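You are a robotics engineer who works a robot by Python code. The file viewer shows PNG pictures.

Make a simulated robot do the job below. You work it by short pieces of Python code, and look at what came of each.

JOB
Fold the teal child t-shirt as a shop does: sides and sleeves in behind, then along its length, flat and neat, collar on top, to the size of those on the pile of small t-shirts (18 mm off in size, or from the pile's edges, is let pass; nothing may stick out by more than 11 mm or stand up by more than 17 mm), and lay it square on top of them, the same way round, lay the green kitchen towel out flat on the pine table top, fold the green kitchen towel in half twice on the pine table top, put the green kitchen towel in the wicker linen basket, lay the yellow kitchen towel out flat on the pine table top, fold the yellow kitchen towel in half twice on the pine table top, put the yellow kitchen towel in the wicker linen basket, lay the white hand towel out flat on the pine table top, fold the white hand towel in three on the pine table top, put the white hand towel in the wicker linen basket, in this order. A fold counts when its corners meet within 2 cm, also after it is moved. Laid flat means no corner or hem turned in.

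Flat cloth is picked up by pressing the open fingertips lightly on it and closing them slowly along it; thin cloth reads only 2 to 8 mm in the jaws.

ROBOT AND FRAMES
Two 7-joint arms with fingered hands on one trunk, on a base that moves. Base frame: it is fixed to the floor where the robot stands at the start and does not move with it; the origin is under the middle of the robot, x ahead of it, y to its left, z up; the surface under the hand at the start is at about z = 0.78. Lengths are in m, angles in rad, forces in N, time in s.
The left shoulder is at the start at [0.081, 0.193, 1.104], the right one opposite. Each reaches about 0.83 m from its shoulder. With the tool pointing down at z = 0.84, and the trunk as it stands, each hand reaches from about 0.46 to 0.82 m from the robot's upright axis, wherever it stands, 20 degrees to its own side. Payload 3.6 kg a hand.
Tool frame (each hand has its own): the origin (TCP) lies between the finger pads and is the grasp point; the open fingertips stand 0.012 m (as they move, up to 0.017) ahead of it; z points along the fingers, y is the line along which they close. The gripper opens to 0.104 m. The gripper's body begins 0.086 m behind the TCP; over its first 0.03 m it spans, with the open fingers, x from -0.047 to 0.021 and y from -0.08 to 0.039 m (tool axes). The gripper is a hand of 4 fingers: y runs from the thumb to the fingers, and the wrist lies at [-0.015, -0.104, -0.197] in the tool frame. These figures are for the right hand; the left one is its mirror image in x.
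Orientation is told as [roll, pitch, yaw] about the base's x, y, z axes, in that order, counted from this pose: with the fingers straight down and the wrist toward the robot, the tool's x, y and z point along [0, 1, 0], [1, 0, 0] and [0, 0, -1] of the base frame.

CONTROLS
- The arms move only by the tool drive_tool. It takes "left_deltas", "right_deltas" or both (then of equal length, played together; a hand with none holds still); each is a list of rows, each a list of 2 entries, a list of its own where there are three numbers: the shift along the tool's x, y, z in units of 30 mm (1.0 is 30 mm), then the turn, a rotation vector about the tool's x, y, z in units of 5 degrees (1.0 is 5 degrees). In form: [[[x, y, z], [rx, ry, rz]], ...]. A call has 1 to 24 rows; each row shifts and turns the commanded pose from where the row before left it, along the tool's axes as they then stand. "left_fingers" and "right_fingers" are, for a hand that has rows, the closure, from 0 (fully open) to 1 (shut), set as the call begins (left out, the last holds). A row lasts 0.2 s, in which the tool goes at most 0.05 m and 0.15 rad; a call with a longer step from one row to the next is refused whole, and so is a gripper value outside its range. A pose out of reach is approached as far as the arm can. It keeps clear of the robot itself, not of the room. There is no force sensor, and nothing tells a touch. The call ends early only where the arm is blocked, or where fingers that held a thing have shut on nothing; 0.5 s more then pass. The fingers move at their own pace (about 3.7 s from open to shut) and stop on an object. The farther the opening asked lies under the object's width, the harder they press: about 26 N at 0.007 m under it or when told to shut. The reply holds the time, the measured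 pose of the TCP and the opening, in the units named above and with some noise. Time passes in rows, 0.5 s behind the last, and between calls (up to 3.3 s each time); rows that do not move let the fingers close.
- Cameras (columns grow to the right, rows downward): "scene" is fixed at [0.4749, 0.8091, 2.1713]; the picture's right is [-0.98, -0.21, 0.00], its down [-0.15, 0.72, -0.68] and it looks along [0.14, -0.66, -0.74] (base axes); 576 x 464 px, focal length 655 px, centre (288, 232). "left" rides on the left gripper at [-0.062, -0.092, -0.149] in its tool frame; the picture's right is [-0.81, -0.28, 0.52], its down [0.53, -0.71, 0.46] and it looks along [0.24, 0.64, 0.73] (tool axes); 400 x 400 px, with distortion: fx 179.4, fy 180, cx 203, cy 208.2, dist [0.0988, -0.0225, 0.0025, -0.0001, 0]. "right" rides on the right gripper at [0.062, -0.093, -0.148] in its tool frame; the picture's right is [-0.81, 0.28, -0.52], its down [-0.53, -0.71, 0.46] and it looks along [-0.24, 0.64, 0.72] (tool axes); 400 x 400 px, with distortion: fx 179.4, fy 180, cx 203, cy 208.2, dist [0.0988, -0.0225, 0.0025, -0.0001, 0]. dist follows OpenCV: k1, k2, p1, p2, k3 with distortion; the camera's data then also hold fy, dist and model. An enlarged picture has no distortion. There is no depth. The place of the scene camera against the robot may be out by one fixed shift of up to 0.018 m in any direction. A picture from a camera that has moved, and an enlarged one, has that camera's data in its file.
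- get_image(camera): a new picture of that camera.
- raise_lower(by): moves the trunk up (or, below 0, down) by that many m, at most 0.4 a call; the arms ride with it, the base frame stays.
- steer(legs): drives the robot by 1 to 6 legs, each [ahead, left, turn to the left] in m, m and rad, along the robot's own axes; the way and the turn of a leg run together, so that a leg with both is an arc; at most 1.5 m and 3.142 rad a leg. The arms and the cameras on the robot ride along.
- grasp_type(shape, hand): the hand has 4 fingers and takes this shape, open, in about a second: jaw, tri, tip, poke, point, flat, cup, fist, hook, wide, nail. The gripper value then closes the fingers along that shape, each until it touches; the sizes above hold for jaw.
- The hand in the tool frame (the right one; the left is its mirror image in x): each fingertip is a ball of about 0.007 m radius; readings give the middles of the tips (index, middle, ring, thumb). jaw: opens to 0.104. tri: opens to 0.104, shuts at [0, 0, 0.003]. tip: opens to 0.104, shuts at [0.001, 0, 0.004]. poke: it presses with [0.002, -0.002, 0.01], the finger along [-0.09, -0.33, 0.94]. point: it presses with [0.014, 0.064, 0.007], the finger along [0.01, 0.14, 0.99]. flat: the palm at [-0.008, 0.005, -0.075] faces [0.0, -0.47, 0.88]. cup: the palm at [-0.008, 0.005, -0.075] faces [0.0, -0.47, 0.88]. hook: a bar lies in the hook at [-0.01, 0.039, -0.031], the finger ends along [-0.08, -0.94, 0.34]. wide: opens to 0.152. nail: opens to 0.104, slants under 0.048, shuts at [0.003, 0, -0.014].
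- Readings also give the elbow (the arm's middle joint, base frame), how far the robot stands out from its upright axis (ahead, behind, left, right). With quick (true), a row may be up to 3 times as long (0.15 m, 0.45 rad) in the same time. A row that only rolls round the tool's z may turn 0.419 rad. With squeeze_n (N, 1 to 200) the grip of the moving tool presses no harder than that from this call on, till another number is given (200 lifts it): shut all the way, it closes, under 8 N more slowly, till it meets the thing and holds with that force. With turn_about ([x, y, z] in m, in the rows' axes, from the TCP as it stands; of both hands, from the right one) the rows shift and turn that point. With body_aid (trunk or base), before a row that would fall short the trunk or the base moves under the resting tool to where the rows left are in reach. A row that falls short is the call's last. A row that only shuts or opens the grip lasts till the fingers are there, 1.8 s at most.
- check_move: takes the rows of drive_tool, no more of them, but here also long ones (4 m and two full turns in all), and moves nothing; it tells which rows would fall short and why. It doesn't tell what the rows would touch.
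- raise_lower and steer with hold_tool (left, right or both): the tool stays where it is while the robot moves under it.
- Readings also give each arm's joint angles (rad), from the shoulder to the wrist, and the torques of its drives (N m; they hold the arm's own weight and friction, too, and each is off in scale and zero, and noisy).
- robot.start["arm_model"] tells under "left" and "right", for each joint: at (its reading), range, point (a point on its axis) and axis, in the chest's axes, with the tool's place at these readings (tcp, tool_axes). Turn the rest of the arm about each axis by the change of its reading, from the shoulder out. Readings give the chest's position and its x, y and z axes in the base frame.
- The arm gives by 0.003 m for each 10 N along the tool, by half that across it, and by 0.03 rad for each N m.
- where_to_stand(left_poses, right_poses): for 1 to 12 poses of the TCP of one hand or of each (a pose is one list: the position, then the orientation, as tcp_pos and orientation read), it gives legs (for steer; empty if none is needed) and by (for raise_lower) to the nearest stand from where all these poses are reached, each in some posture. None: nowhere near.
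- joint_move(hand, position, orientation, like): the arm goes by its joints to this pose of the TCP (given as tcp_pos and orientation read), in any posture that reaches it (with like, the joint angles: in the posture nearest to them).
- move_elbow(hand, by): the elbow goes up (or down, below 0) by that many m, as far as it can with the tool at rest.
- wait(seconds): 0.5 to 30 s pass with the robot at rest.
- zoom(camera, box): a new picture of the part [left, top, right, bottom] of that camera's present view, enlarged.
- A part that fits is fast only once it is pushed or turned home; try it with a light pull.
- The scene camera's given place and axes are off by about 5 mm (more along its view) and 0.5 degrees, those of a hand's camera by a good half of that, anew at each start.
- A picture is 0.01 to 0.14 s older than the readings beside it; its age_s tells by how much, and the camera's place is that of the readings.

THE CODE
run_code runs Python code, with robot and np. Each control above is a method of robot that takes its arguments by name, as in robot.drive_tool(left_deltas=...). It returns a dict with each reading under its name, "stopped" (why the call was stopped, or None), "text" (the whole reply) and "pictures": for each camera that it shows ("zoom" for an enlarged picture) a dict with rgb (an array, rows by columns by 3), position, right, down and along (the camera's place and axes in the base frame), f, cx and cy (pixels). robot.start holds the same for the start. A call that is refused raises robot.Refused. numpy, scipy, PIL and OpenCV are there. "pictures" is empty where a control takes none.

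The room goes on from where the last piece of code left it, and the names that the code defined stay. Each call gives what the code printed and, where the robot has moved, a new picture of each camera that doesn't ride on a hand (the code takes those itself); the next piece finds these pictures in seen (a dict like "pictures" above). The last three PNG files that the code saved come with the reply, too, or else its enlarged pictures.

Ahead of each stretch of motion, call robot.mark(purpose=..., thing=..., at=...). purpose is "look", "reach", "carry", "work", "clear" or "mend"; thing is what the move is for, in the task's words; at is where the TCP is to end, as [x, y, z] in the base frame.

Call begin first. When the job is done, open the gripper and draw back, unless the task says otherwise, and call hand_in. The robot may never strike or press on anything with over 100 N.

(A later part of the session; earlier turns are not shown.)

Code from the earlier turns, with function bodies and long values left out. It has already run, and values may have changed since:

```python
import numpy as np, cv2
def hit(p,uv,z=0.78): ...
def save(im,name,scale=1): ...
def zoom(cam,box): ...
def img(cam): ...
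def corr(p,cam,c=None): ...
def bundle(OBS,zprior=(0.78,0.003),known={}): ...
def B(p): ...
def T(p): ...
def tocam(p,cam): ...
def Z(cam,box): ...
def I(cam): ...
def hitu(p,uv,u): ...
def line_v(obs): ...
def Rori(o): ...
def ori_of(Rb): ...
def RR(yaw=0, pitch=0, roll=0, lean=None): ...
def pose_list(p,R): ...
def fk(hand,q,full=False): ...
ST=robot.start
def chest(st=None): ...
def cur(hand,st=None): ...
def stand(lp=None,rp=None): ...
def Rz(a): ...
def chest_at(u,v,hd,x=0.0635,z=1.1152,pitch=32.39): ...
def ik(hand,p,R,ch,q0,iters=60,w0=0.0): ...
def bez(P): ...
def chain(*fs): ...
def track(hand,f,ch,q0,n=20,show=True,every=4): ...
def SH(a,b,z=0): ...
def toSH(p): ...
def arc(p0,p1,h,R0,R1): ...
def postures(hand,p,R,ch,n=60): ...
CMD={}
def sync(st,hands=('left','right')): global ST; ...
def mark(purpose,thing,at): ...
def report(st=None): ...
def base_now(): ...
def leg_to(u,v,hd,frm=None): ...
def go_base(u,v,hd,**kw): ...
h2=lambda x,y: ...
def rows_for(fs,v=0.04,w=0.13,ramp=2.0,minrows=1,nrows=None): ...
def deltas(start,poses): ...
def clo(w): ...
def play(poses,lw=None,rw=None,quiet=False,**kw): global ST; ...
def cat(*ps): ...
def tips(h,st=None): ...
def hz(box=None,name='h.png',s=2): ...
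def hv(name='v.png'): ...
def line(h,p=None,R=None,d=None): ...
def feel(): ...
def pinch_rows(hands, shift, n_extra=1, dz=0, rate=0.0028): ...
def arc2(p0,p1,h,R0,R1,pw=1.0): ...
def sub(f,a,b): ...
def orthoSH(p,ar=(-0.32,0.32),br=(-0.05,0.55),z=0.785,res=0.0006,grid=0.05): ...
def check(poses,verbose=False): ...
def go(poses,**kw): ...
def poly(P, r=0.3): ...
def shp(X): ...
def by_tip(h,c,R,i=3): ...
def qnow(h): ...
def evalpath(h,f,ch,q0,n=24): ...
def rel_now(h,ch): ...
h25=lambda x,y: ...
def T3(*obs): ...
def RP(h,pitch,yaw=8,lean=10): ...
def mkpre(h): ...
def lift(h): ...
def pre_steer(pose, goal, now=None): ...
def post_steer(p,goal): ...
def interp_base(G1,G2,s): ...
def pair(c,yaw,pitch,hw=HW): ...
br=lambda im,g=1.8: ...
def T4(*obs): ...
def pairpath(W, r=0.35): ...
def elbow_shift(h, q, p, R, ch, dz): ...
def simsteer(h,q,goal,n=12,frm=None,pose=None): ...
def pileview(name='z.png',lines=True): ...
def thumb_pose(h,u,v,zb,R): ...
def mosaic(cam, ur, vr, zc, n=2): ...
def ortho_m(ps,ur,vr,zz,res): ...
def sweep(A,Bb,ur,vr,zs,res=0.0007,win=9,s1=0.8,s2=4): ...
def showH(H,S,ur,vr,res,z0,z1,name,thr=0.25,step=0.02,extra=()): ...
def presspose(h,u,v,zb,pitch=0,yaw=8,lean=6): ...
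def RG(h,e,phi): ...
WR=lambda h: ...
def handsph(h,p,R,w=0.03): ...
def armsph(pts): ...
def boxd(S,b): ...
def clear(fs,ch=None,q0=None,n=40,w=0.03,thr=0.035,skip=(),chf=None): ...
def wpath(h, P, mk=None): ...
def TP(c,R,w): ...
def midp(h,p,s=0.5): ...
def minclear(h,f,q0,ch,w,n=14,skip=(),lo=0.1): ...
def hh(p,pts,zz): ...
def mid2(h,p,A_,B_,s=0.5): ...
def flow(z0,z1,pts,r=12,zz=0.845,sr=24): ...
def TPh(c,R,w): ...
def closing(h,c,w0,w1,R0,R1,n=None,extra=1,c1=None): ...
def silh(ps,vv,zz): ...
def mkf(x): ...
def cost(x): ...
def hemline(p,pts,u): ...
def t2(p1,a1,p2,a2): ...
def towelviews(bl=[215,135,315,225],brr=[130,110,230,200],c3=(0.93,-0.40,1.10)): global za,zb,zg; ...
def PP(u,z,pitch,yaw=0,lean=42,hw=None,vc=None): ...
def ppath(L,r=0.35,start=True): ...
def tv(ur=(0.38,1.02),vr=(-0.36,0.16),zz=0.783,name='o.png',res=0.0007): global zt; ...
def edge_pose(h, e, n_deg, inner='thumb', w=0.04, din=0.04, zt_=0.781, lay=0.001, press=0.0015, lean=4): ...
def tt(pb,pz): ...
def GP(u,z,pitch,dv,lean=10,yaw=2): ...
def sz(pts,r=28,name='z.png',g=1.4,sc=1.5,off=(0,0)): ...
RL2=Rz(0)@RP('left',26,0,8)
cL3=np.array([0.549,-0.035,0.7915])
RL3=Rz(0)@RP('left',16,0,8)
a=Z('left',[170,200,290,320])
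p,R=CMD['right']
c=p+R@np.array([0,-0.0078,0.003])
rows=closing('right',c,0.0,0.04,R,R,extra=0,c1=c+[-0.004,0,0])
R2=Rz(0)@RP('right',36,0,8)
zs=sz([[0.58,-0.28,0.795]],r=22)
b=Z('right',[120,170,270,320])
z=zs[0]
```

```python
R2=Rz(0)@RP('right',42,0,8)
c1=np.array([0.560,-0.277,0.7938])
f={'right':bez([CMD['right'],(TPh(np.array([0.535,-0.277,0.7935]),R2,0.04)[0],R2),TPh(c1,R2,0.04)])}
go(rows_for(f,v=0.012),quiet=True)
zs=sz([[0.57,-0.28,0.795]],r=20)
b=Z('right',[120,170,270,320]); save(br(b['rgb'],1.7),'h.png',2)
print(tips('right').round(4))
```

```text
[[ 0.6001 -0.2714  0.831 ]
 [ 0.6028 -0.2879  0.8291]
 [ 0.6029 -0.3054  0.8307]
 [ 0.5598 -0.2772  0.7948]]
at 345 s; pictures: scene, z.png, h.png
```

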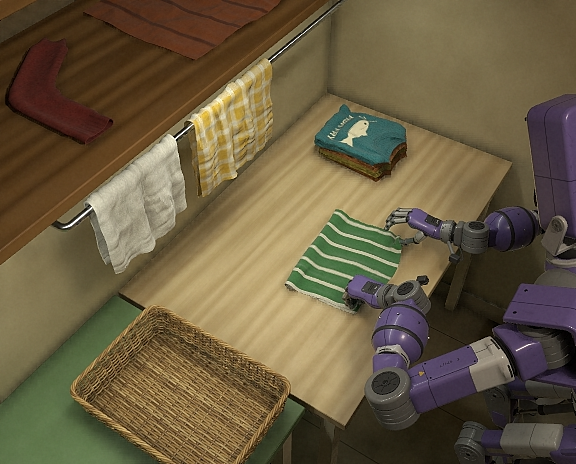

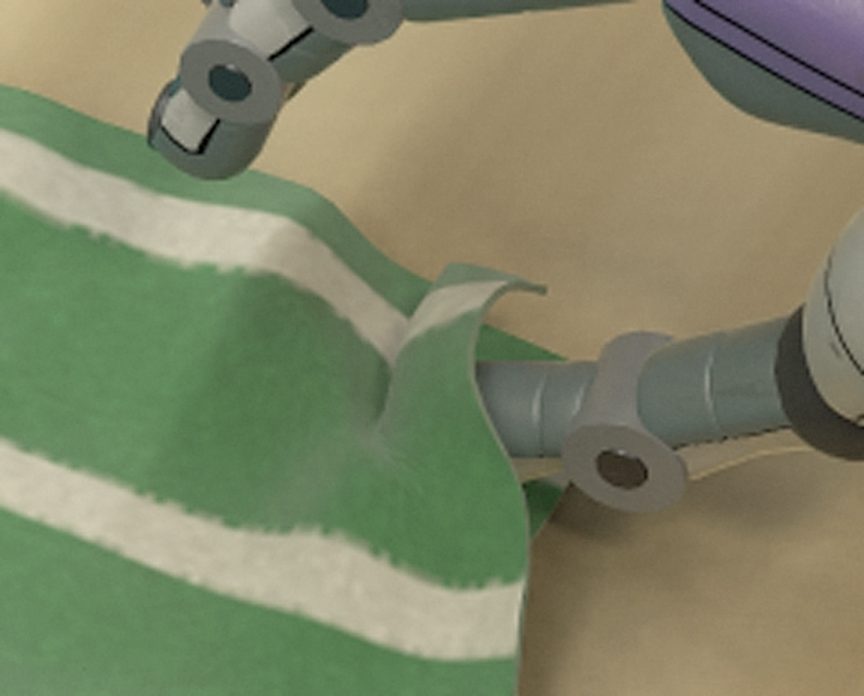

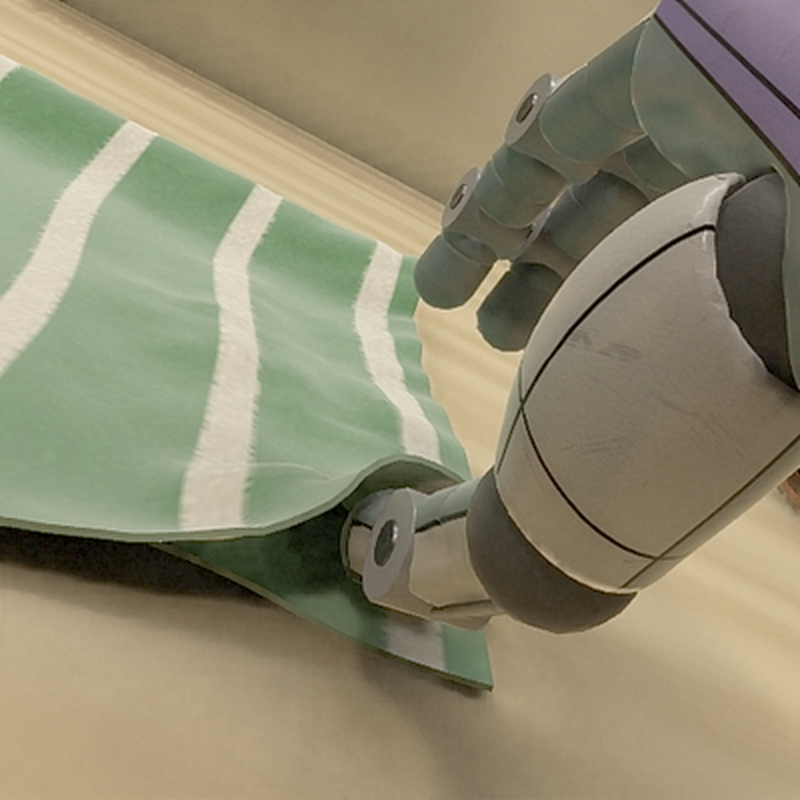

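```python
go({'right':closing('right',c1,0.04,0.0,R2,Rz(0)@RP('right',36,0,8),extra=2,c1=c1+[0.003,0,0.001])},rw=0.0,quiet=True)
feel()
def GP2(u,z,pitch,vl,vr,lean=12,yaw=1): return {'left':(np.array([u-0.004,vl,z]),Rz(yaw)@RP('left',pitch,0,lean)),'right':(np.array([u+0.004,vr,z]),Rz(yaw)@RP('right',pitch,0,lean))}
fs=ppath([GP2(0.60,0.85,32,-0.026,-0.276),GP2(0.755,1.015,34,-0.012,-0.262),GP2(0.805,0.985,34,-0.008,-0.258)],r=0.3)
clear(fs,skip=('green','table'))
mark('mend','green kitchen towel',[0.805,-0.135,0.985])
go(rows_for(fs,v=0.028))
a,b=hv()
zs=sz([CMD['left'][0]-[0,0,0.03],CMD['right'][0]-[0,0,0.03]],r=30)
tv((0.45,1.0),(-0.38,0.12),0.783,name='t.png')
```

```text
l tips [[-7.0, 1.3, 4.1], [7.2, 2.1, 4.4], [27.3, -0.6, 0.9], [-0.6, -9.8, 3.9]] tq [10.87, 2.46, 4.48, 2.22, -0.18, 0.05, 0.04] tipz [0.7886 0.7867 0.7866 0.7848]
r tips [[6.8, 4.7, 5.5], [-10.8, 2.2, 4.9], [-27.9, -0.2, 0.5], [-0.3, -9.5, 4.2]] tq [6.14, 4.85, 3.93, 5.88, -0.7, 0.31, 0.13] tipz [0.7948 0.7919 0.7922 0.7867]
left err 0.0 margin 0.3 (0.2, 4) q [ 2.01  0.66 -1.45  1.47  0.43 -0.73  1.32] el [0.39 0.23 1.08] | 
right err 0.0 margin 0.31 (0.05, 4) q [ 1.68  0.54 -0.88  1.41  0.46 -0.79  0.8 ] el [ 0.38 -0.46  1.  ] | 
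  arms apart 0.115@0.00 #12 #12
l [ 0.8018 -0.0073  0.985 ] d [0.8 0.7 0. ] ang 0.2 w 0.0 q [ 2.    0.66 -1.44  1.47  0.44 -0.73  1.31] el [0.39 0.23 1.08]
r [ 0.8102 -0.2574  0.9849] d [ 1.2  0.6 -0.1] ang 0.2 w 0.0 q [ 1.68  0.54 -0.87  1.41  0.47 -0.8   0.79] el [ 0.38 -0.46  1.  ]
base [ 0.043 -0.129] -0.3 chest [ 0.107 -0.129  1.116] t 351.3
at 352 s; pictures: scene, v.png, z.png, t.png
```

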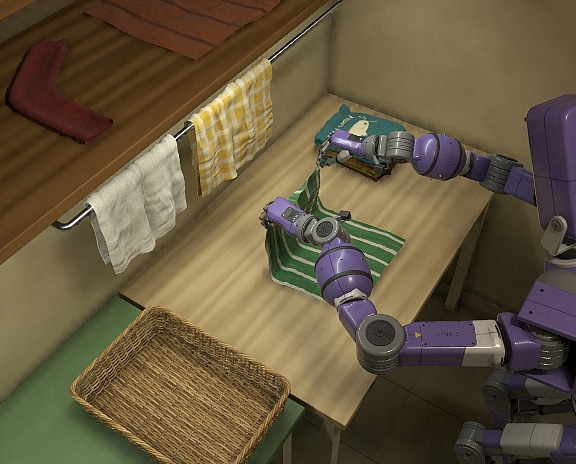

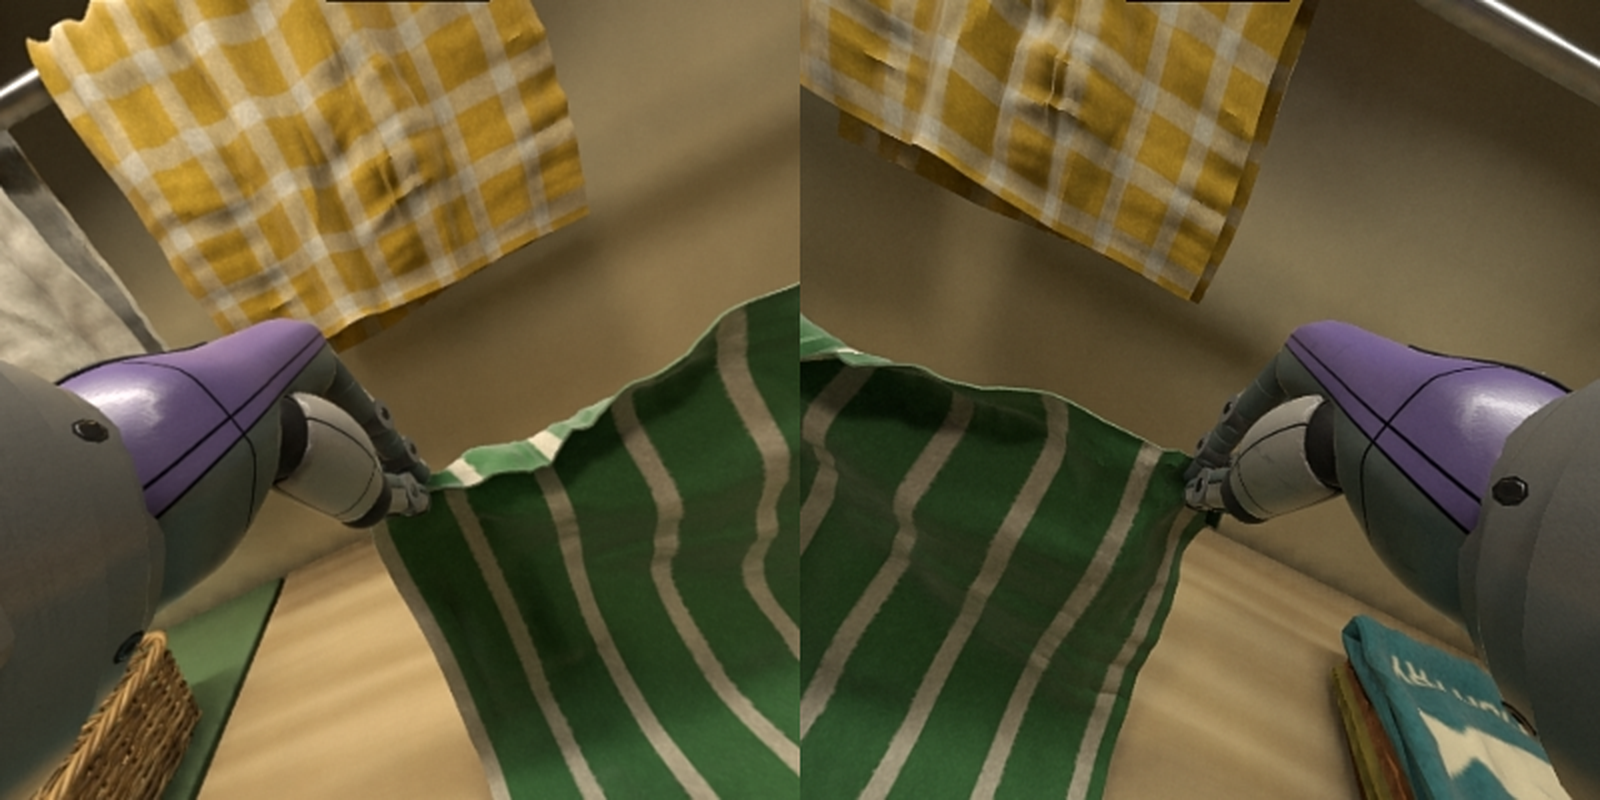

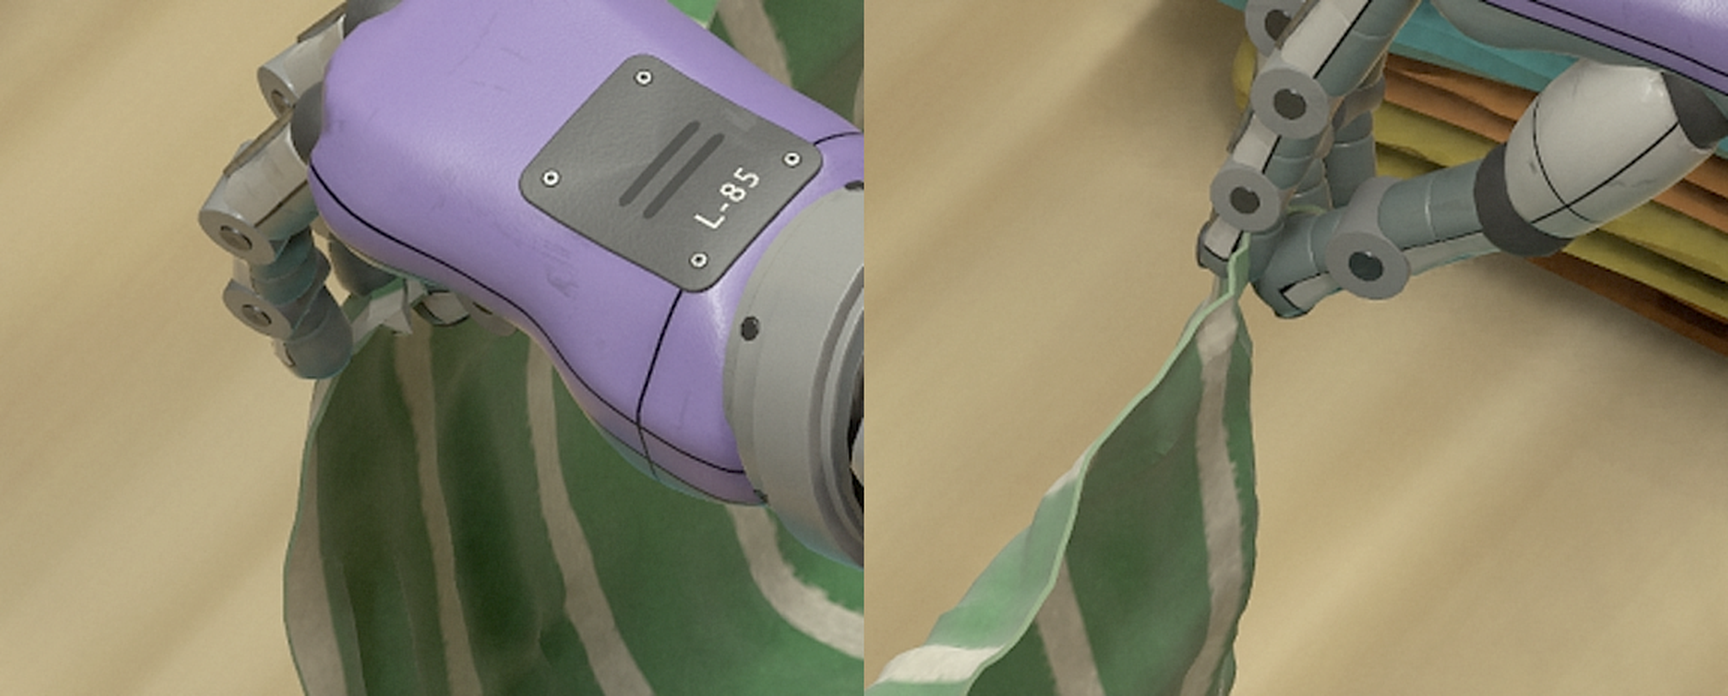

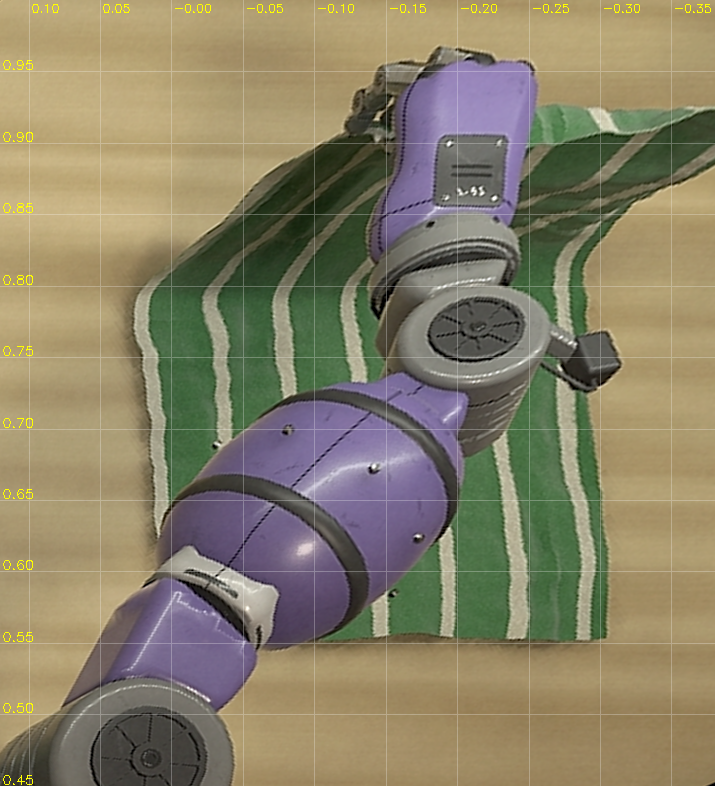

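```python
mark('work','green kitchen towel',[0.575,-0.15,0.803])
fs=ppath([GP2(0.765,0.985,36,-0.012,-0.262),GP2(0.595,0.818,46,-0.024,-0.275,lean=10)],r=0.4)
clear(fs,skip=('green','table'))
go(rows_for(fs,v=0.024))
a,b=hz([130,180,310,360]); save(br(np.hstack([a['rgb'],b['rgb']]),1.6),'h.png',2)
zs=sz([[0.575,-0.01,0.80],[0.575,-0.28,0.80]],r=24)
tv((0.48,0.86),(-0.36,0.08),0.785,name='t.png',res=0.0005)
```

```text
left err 0.0 margin 0.4 (1.0, 4) q [ 1.36  0.87 -1.52  2.11 -0.67 -1.17  1.86] el [0.28 0.28 0.95] | 
right err 0.0 margin 0.42 (1.0, 4) q [ 0.68  0.75 -0.63  2.09 -0.59 -0.67  1.39] el [ 0.17 -0.52  0.87] | 
  arms apart 0.124@1.00 #12 #12
l [ 0.5926 -0.0239  0.8186] d [1.6 0.1 0.6] ang 0.4 w 0.0 q [ 1.36  0.87 -1.52  2.11 -0.66 -1.17  1.86] el [0.29 0.28 0.95]
r [ 0.5999 -0.2744  0.8183] d [0.9 0.6 0.3] ang 0.3 w 0.0 q [ 0.69  0.75 -0.64  2.09 -0.59 -0.67  1.39] el [ 0.18 -0.52  0.87]
base [ 0.043 -0.129] -0.3 chest [ 0.107 -0.129  1.117] t 355.7
at 356 s; pictures: scene, h.png, z.png, t.png
```

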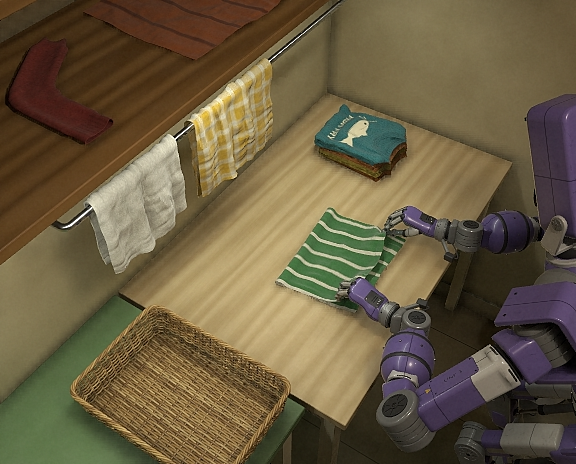

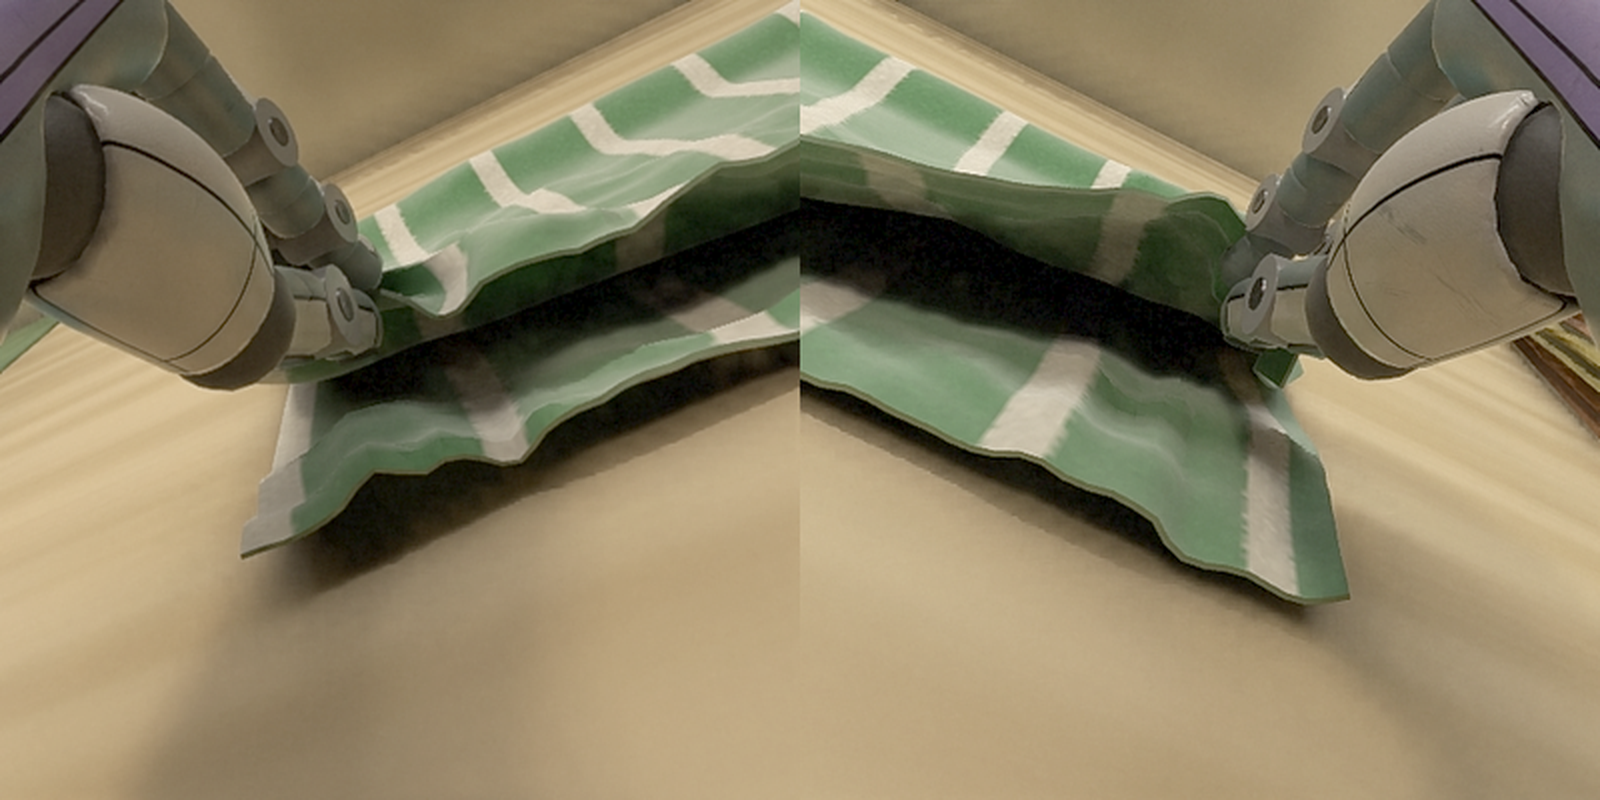

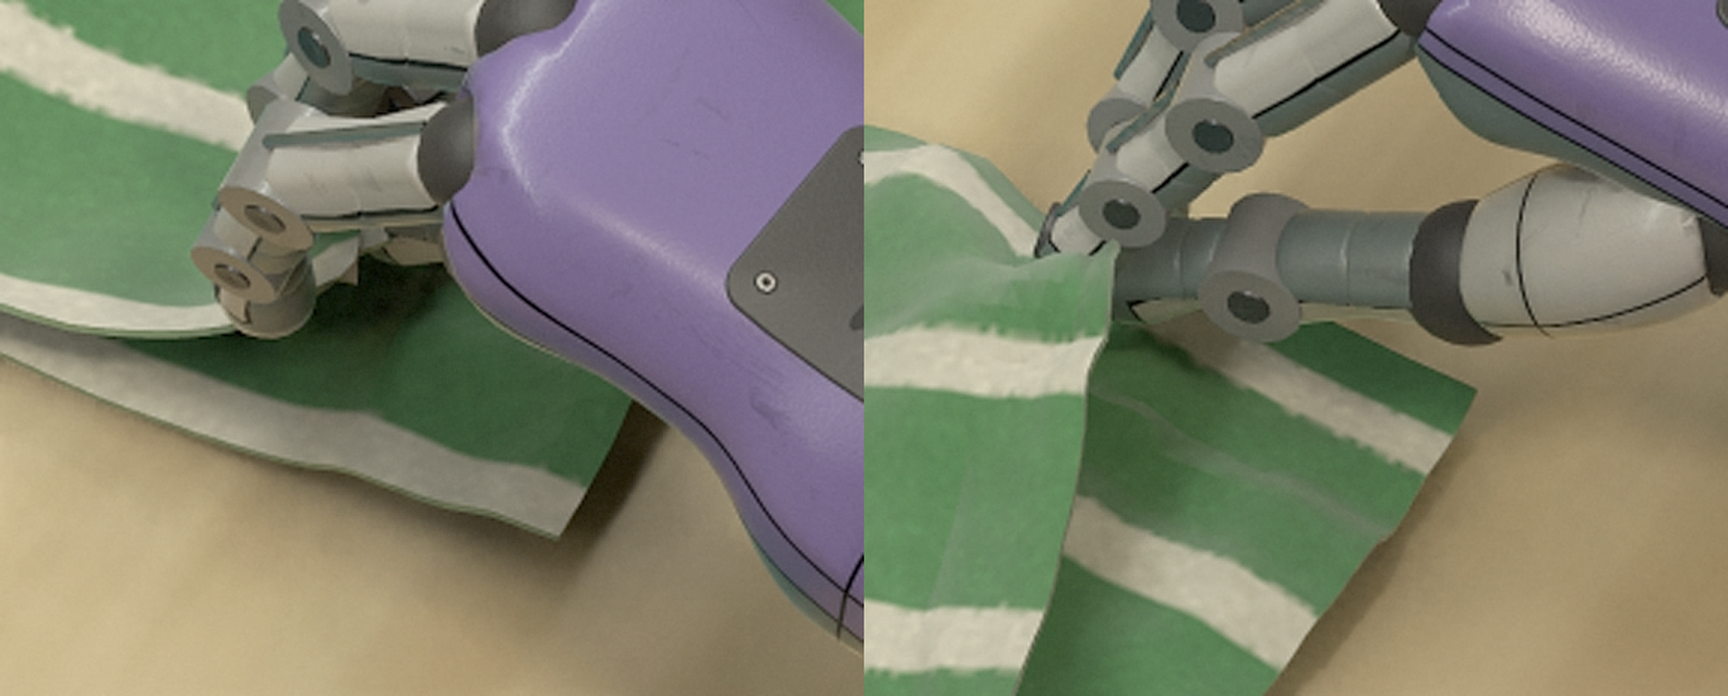

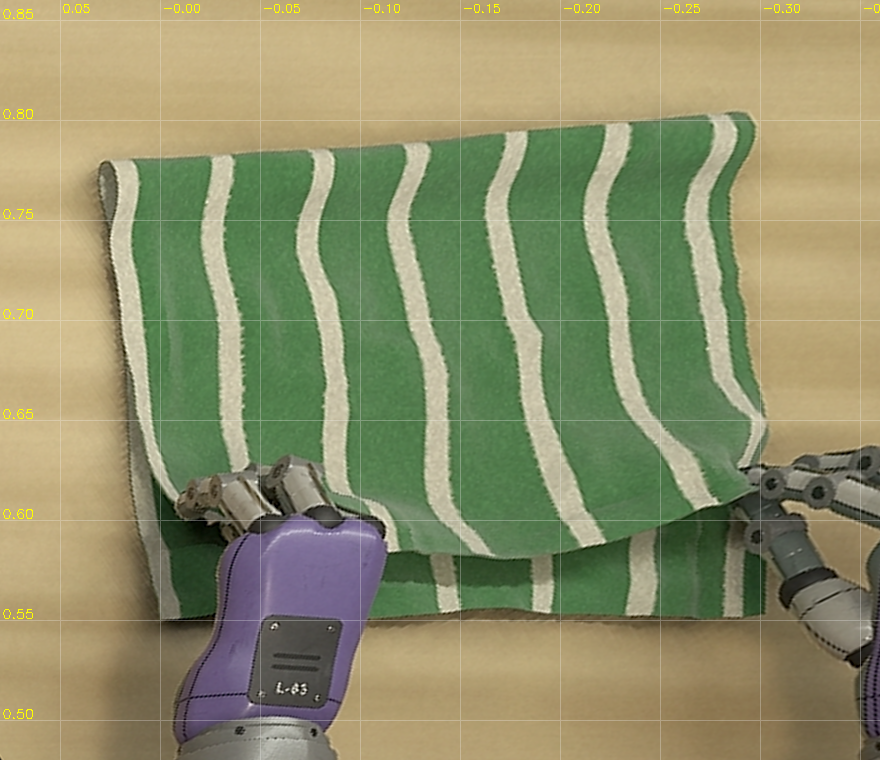

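```python
E={'left':(np.array([0.574,-0.024,0.8045]),Rz(1)@RP('left',50,0,8)),'right':(np.array([0.565,-0.277,0.8045]),Rz(1)@RP('right',50,0,8))}
go(rows_for({h:line(h,*E[h]) for h in E},v=0.012))
a,b=hz([130,180,310,360]); save(br(np.hstack([a['rgb'],b['rgb']]),1.6),'h.png',2)
zs=sz([[0.565,-0.01,0.795],[0.565,-0.28,0.795]],r=22)
tv((0.48,0.86),(-0.36,0.08),0.785,name='t.png',res=0.0005)
```

```text
l [ 0.5748 -0.0237  0.8049] d [0.8 0.3 0.4] ang 0.1 w 0.0 q [ 1.28  0.85 -1.55  2.09 -0.84 -1.24  1.89] el [0.28 0.28 0.94]
r [ 0.5659 -0.2764  0.8049] d [0.9 0.6 0.4] ang 0.3 w 0.0 q [ 0.5   0.7  -0.56  2.13 -0.87 -0.63  1.49] el [ 0.13 -0.51  0.86]
base [ 0.043 -0.129] -0.3 chest [ 0.107 -0.129  1.117] t 357.4
at 358 s; pictures: scene, h.png, z.png, t.png
```

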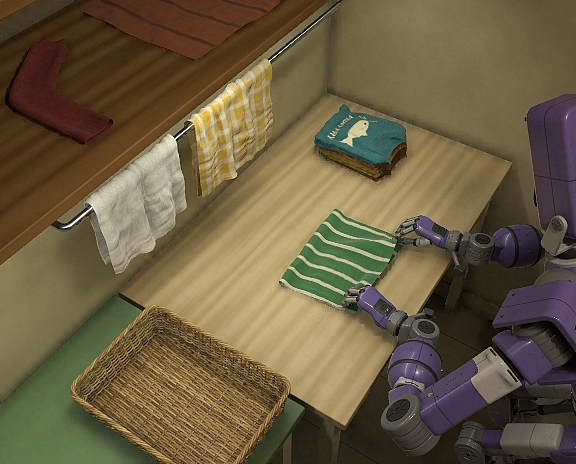

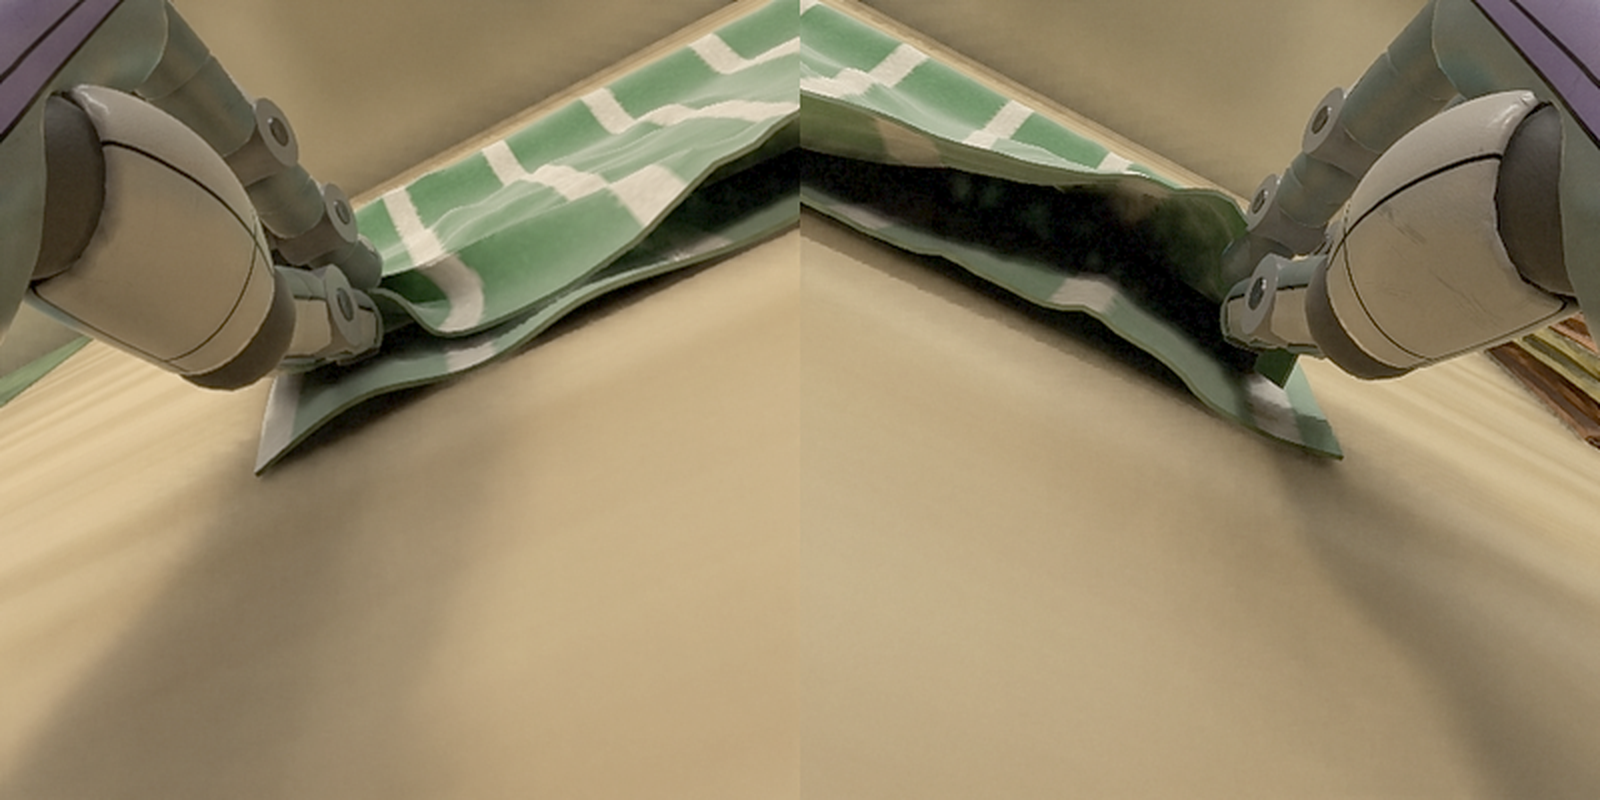

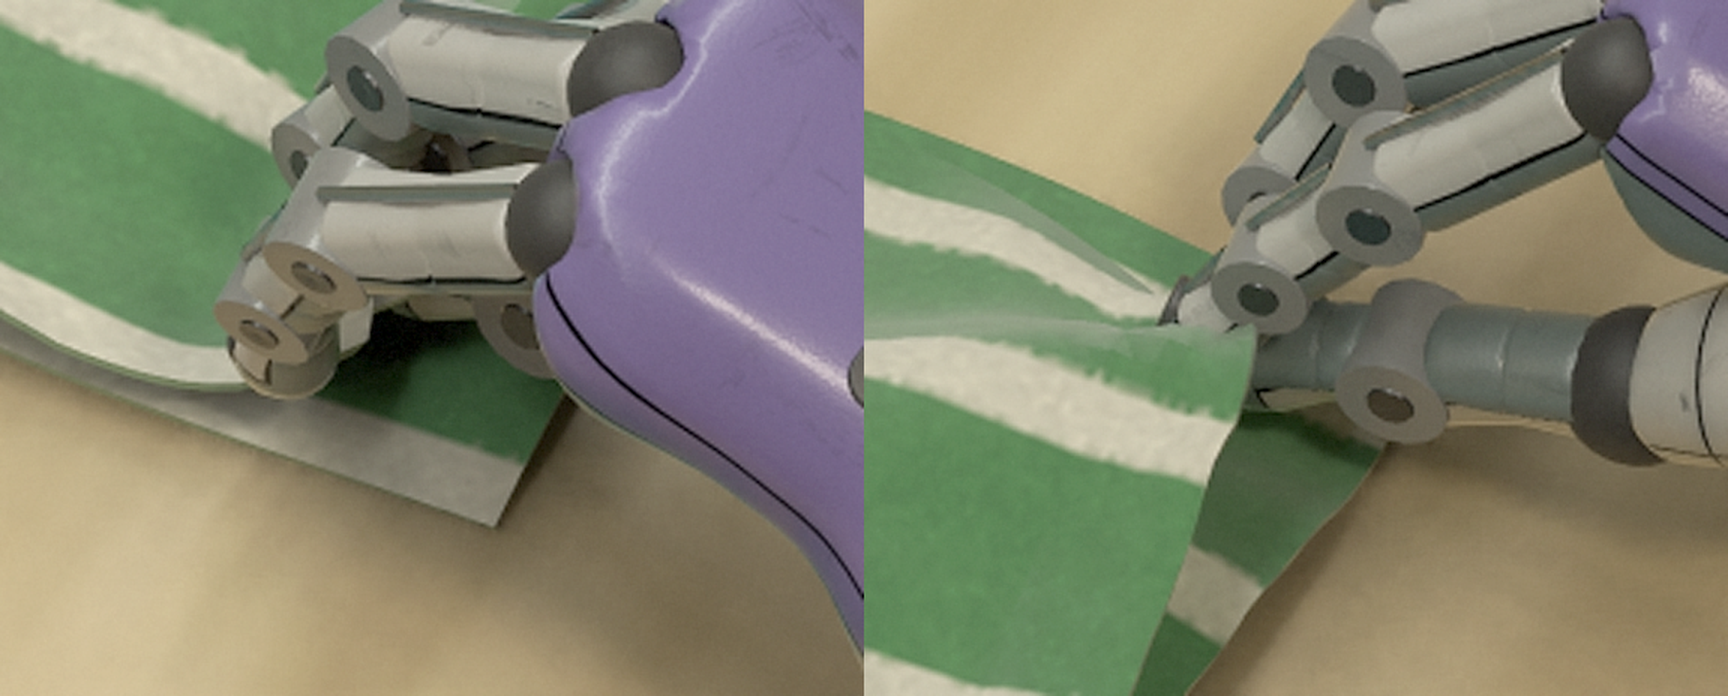

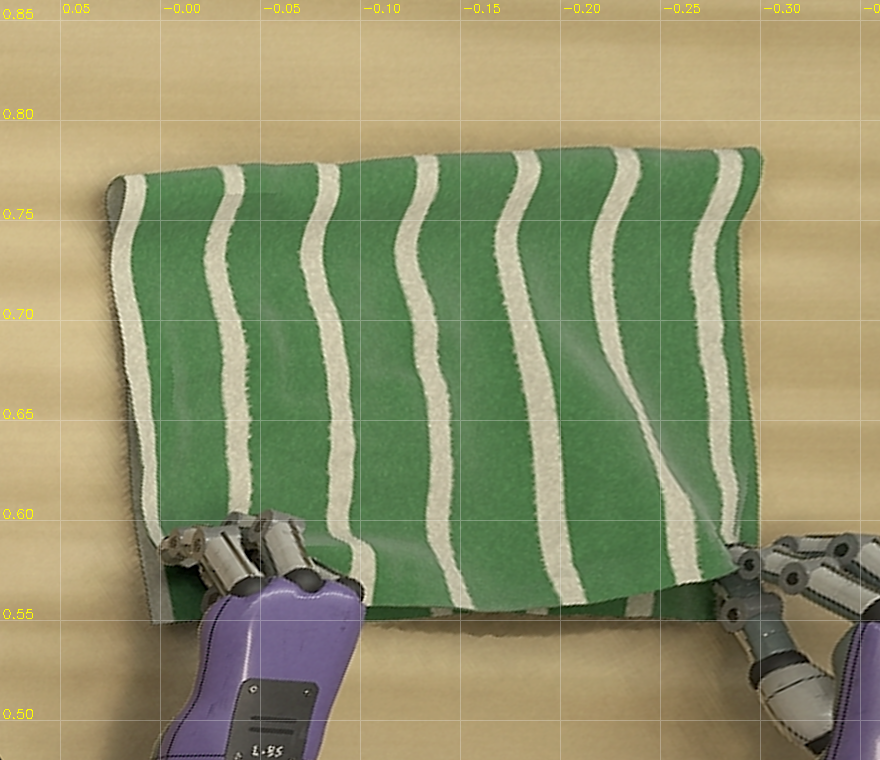

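```python
mark('clear','green kitchen towel',[0.53,-0.15,0.85])
rows={}
for h in('left','right'):
    p,R=CMD[h]; c=p+R@np.array([0,-0.0078,0.003]); s_=1 if h=='left' else -1
    rows[h]=closing(h,c,0.0,0.03,R,R,extra=0,c1=c+[-0.003,s_*0.002,-0.001])
go(rows,lw=0.03,rw=0.03,quiet=True)
E1={h:(CMD[h][0]+[-0.036,(0.008 if h=='left' else -0.008),0.0],CMD[h][1]) for h in CMD}
E2={h:(CMD[h][0]+[-0.05,(0.008 if h=='left' else -0.008),0.05],Rz(1)@RP(h,36,0,8)) for h in CMD}
fs=ppath([E1,E2]); clear(fs,skip=('green','table'))
go(rows_for(fs,v=0.018))
a,b=hz([130,180,310,360]); save(br(np.hstack([a['rgb'],b['rgb']]),1.6),'h.png',2)
zs=sz([[0.565,-0.01,0.79],[0.565,-0.28,0.79]],r=20)
tv((0.48,0.86),(-0.36,0.08),0.785,name='t.png',res=0.0005)
```

```text
left err 0.0 margin 0.06 (1.0, 4) q [ 1.44  0.99 -1.48  2.46 -0.33 -1.36  1.65] el [0.28 0.31 0.98] | 
right err 0.0 margin 0.02 (1.0, 4) q [ 0.63  0.95 -0.58  2.49 -0.24 -1.03  1.22] el [ 0.16 -0.57  0.91] | 
  arms apart 0.120@0.00 #12 #12
l [ 0.5316 -0.014   0.8653] d [ 1.  -0.2  0.3] ang 0.1 w 0.0296 q [ 1.42  0.99 -1.46  2.46 -0.33 -1.36  1.64] el [0.27 0.31 0.98]
r [ 0.5228 -0.2865  0.8652] d [1.2 0.3 0.2] ang 0.1 w 0.0312 q [ 0.64  0.95 -0.58  2.49 -0.24 -1.03  1.22] el [ 0.16 -0.57  0.91]
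base [ 0.043 -0.129] -0.3 chest [ 0.107 -0.129  1.117] t 360.8
at 361 s; pictures: scene, h.png, z.png, t.png
```

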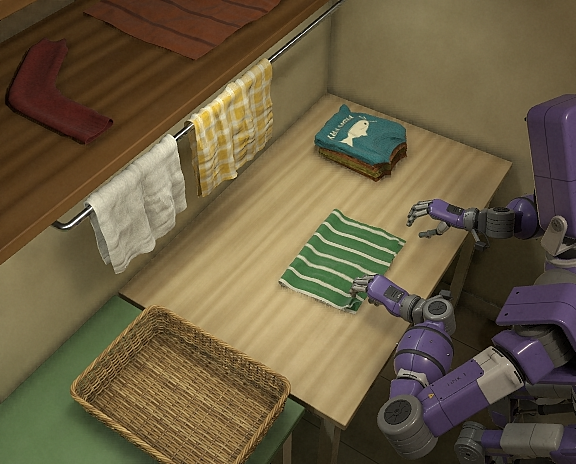

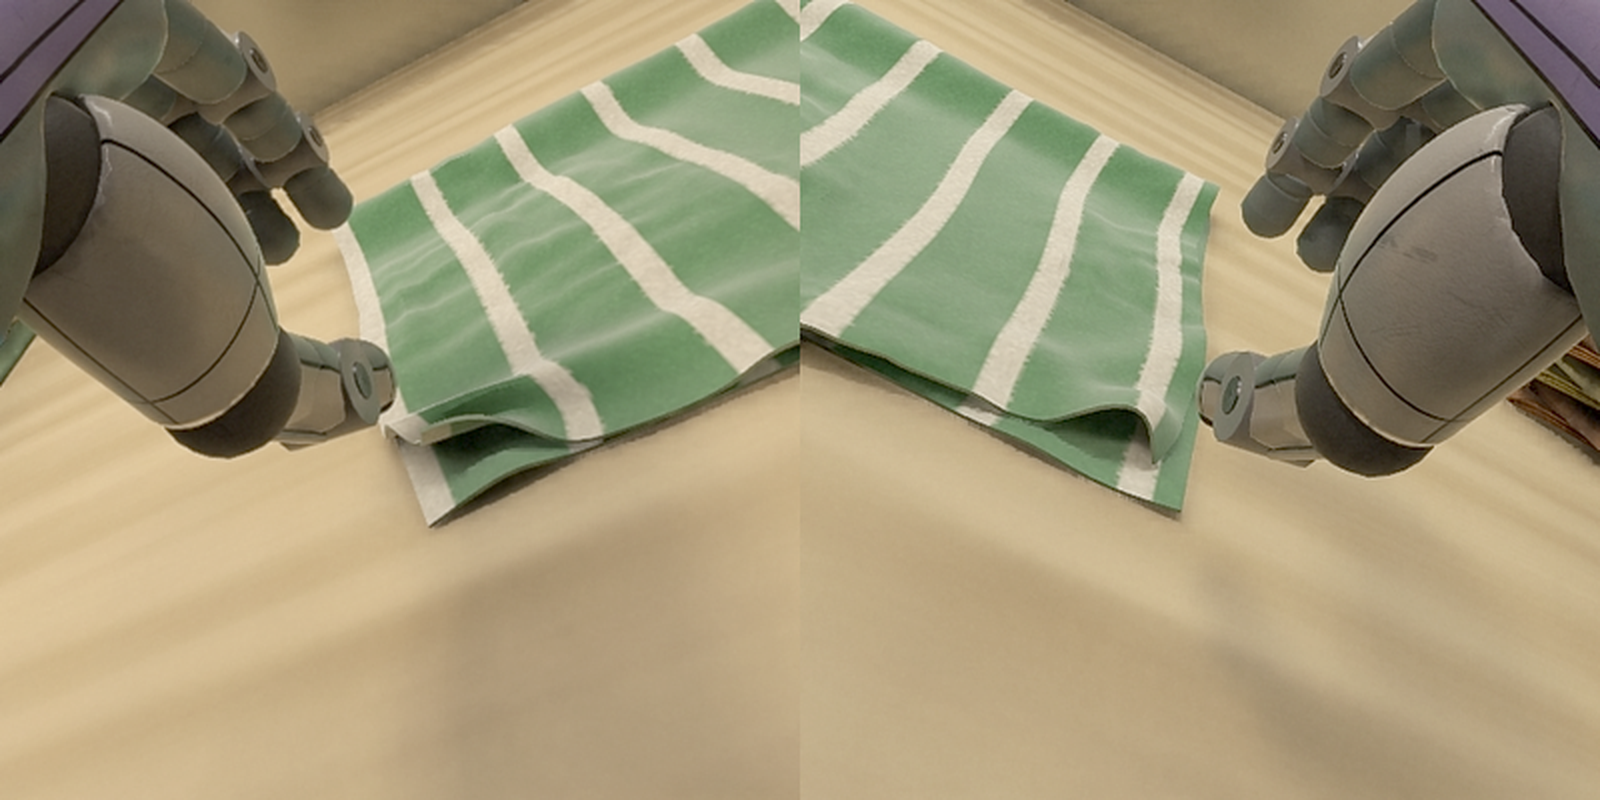

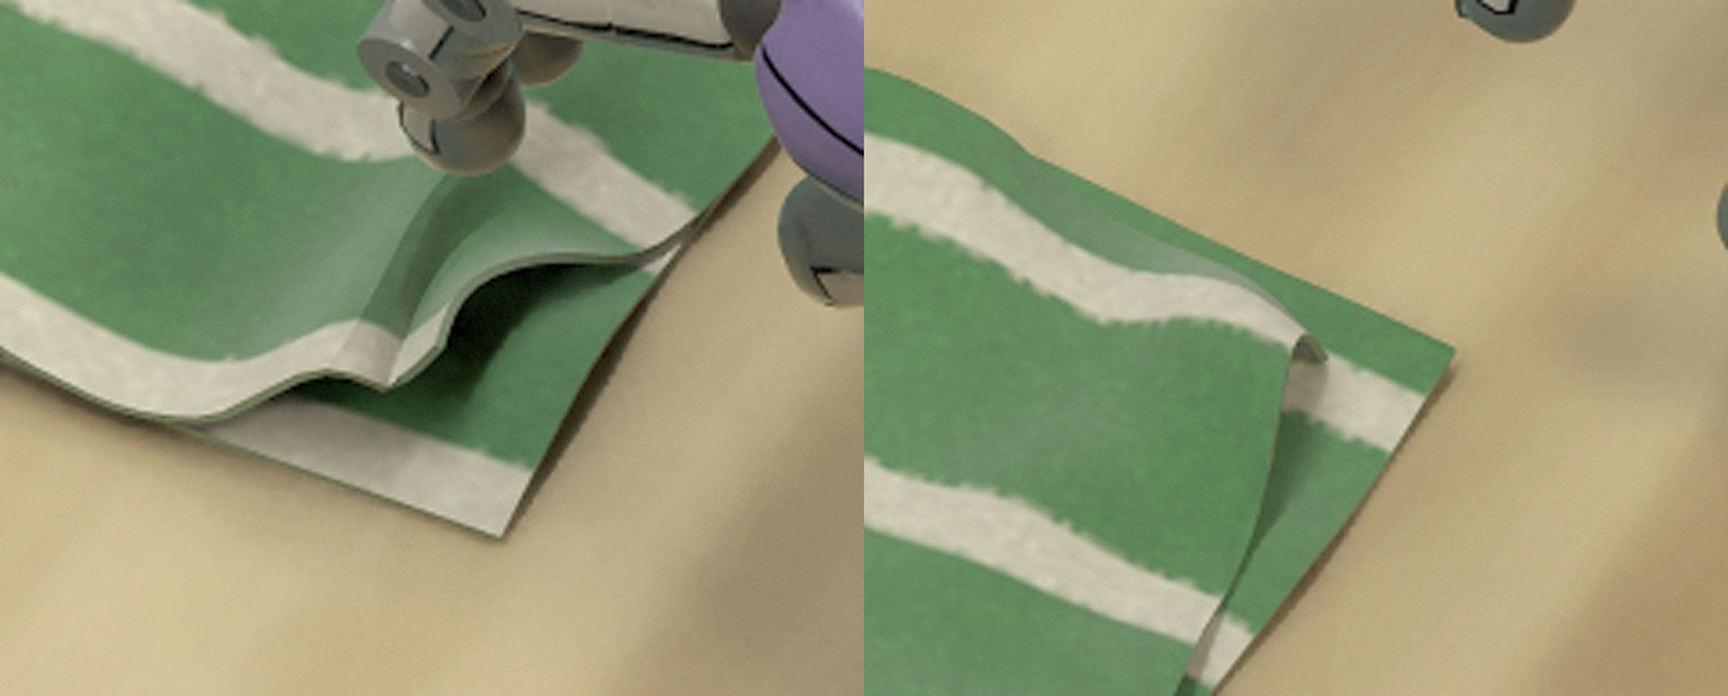

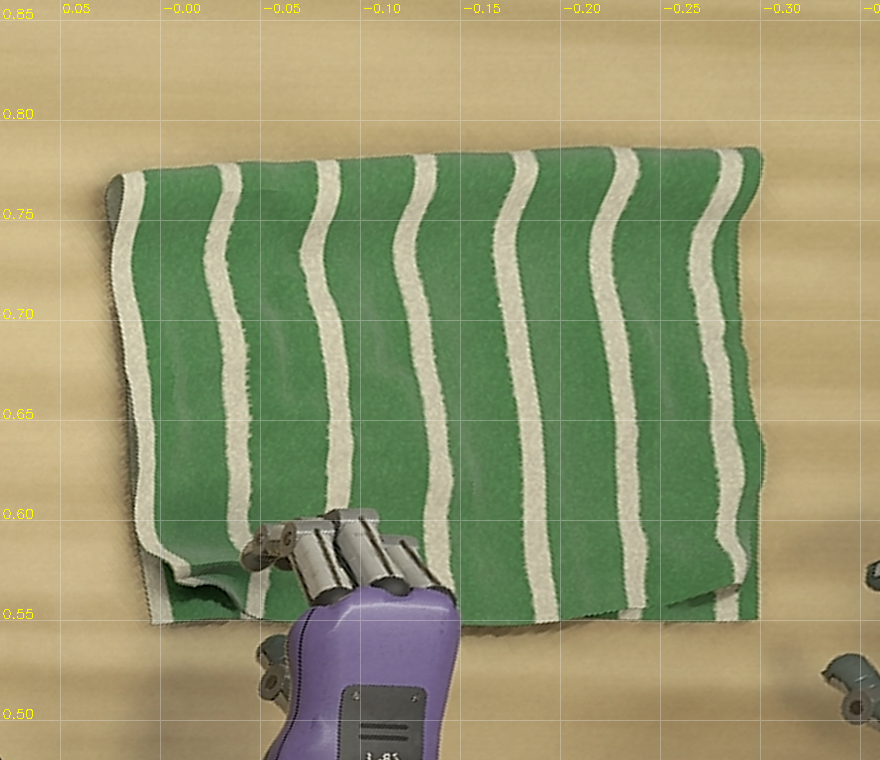

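```python
def smooth_pose(h,th,n_deg,w,zf,zth,lean=3):
    # thumb tip over th, tool y along n_deg; bottoms of fingers at zf, of thumb at zth
    p,R=edge_pose(h,th,n_deg,'fingers',w=w,din=w+0.015,zt_=zth,lay=zf-zth if False else -(zth-zf),press=0,lean=lean)
    s=1 if h=='right' else -1; t=w/2+0.0075
    thv=R@np.array([0,-t,0.003]); p=np.array([th[0],th[1],zth+0.007])-thv
    return p,R
SP_={'left':smooth_pose('left',(0.590,-0.012),-13,0.03,0.782,0.783),'right':smooth_pose('right',(0.592,-0.276),24,0.03,0.782,0.783)}
for h,(p,R) in SP_.items():
    print(h,p,(p+np.array(ST[h+'_fingertips'])@R.T).round(4))
fs={h:bez([CMD[h],(SP_[h][0]+[0,0,0.075],SP_[h][1]),(SP_[h][0]+[0,0,0.035],SP_[h][1]),SP_[h]]) for h in SP_}
clear(fs,skip=('green','table'))
```

```text
left [ 0.61190436 -0.01689588  0.79338811] [[ 0.632  -0.029   0.7888]
 [ 0.6363 -0.0113  0.7887]
 [ 0.6396  0.0044  0.7926]
 [ 0.5894 -0.012   0.7899]]
right [ 0.61256774 -0.26701452  0.79338811] [[ 0.6301 -0.2523  0.7897]
 [ 0.6377 -0.2684  0.7889]
 [ 0.6443 -0.2826  0.7919]
 [ 0.5904 -0.2762  0.7904]]
left err 0.0 margin 0.05 (0.0, 4) q [ 1.75  0.8  -1.45  1.85  0.75 -1.04  1.  ] el [0.35 0.27 1.02] | 
right err 0.0 margin 0.02 (0.0, 4) q [ 1.33  0.75 -0.86  1.81  0.84 -1.14  0.41] el [ 0.31 -0.52  0.94] | 
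  arms apart 0.136@0.00 #12 #12
at 361 s; pictures: none, as the robot has not moved
```

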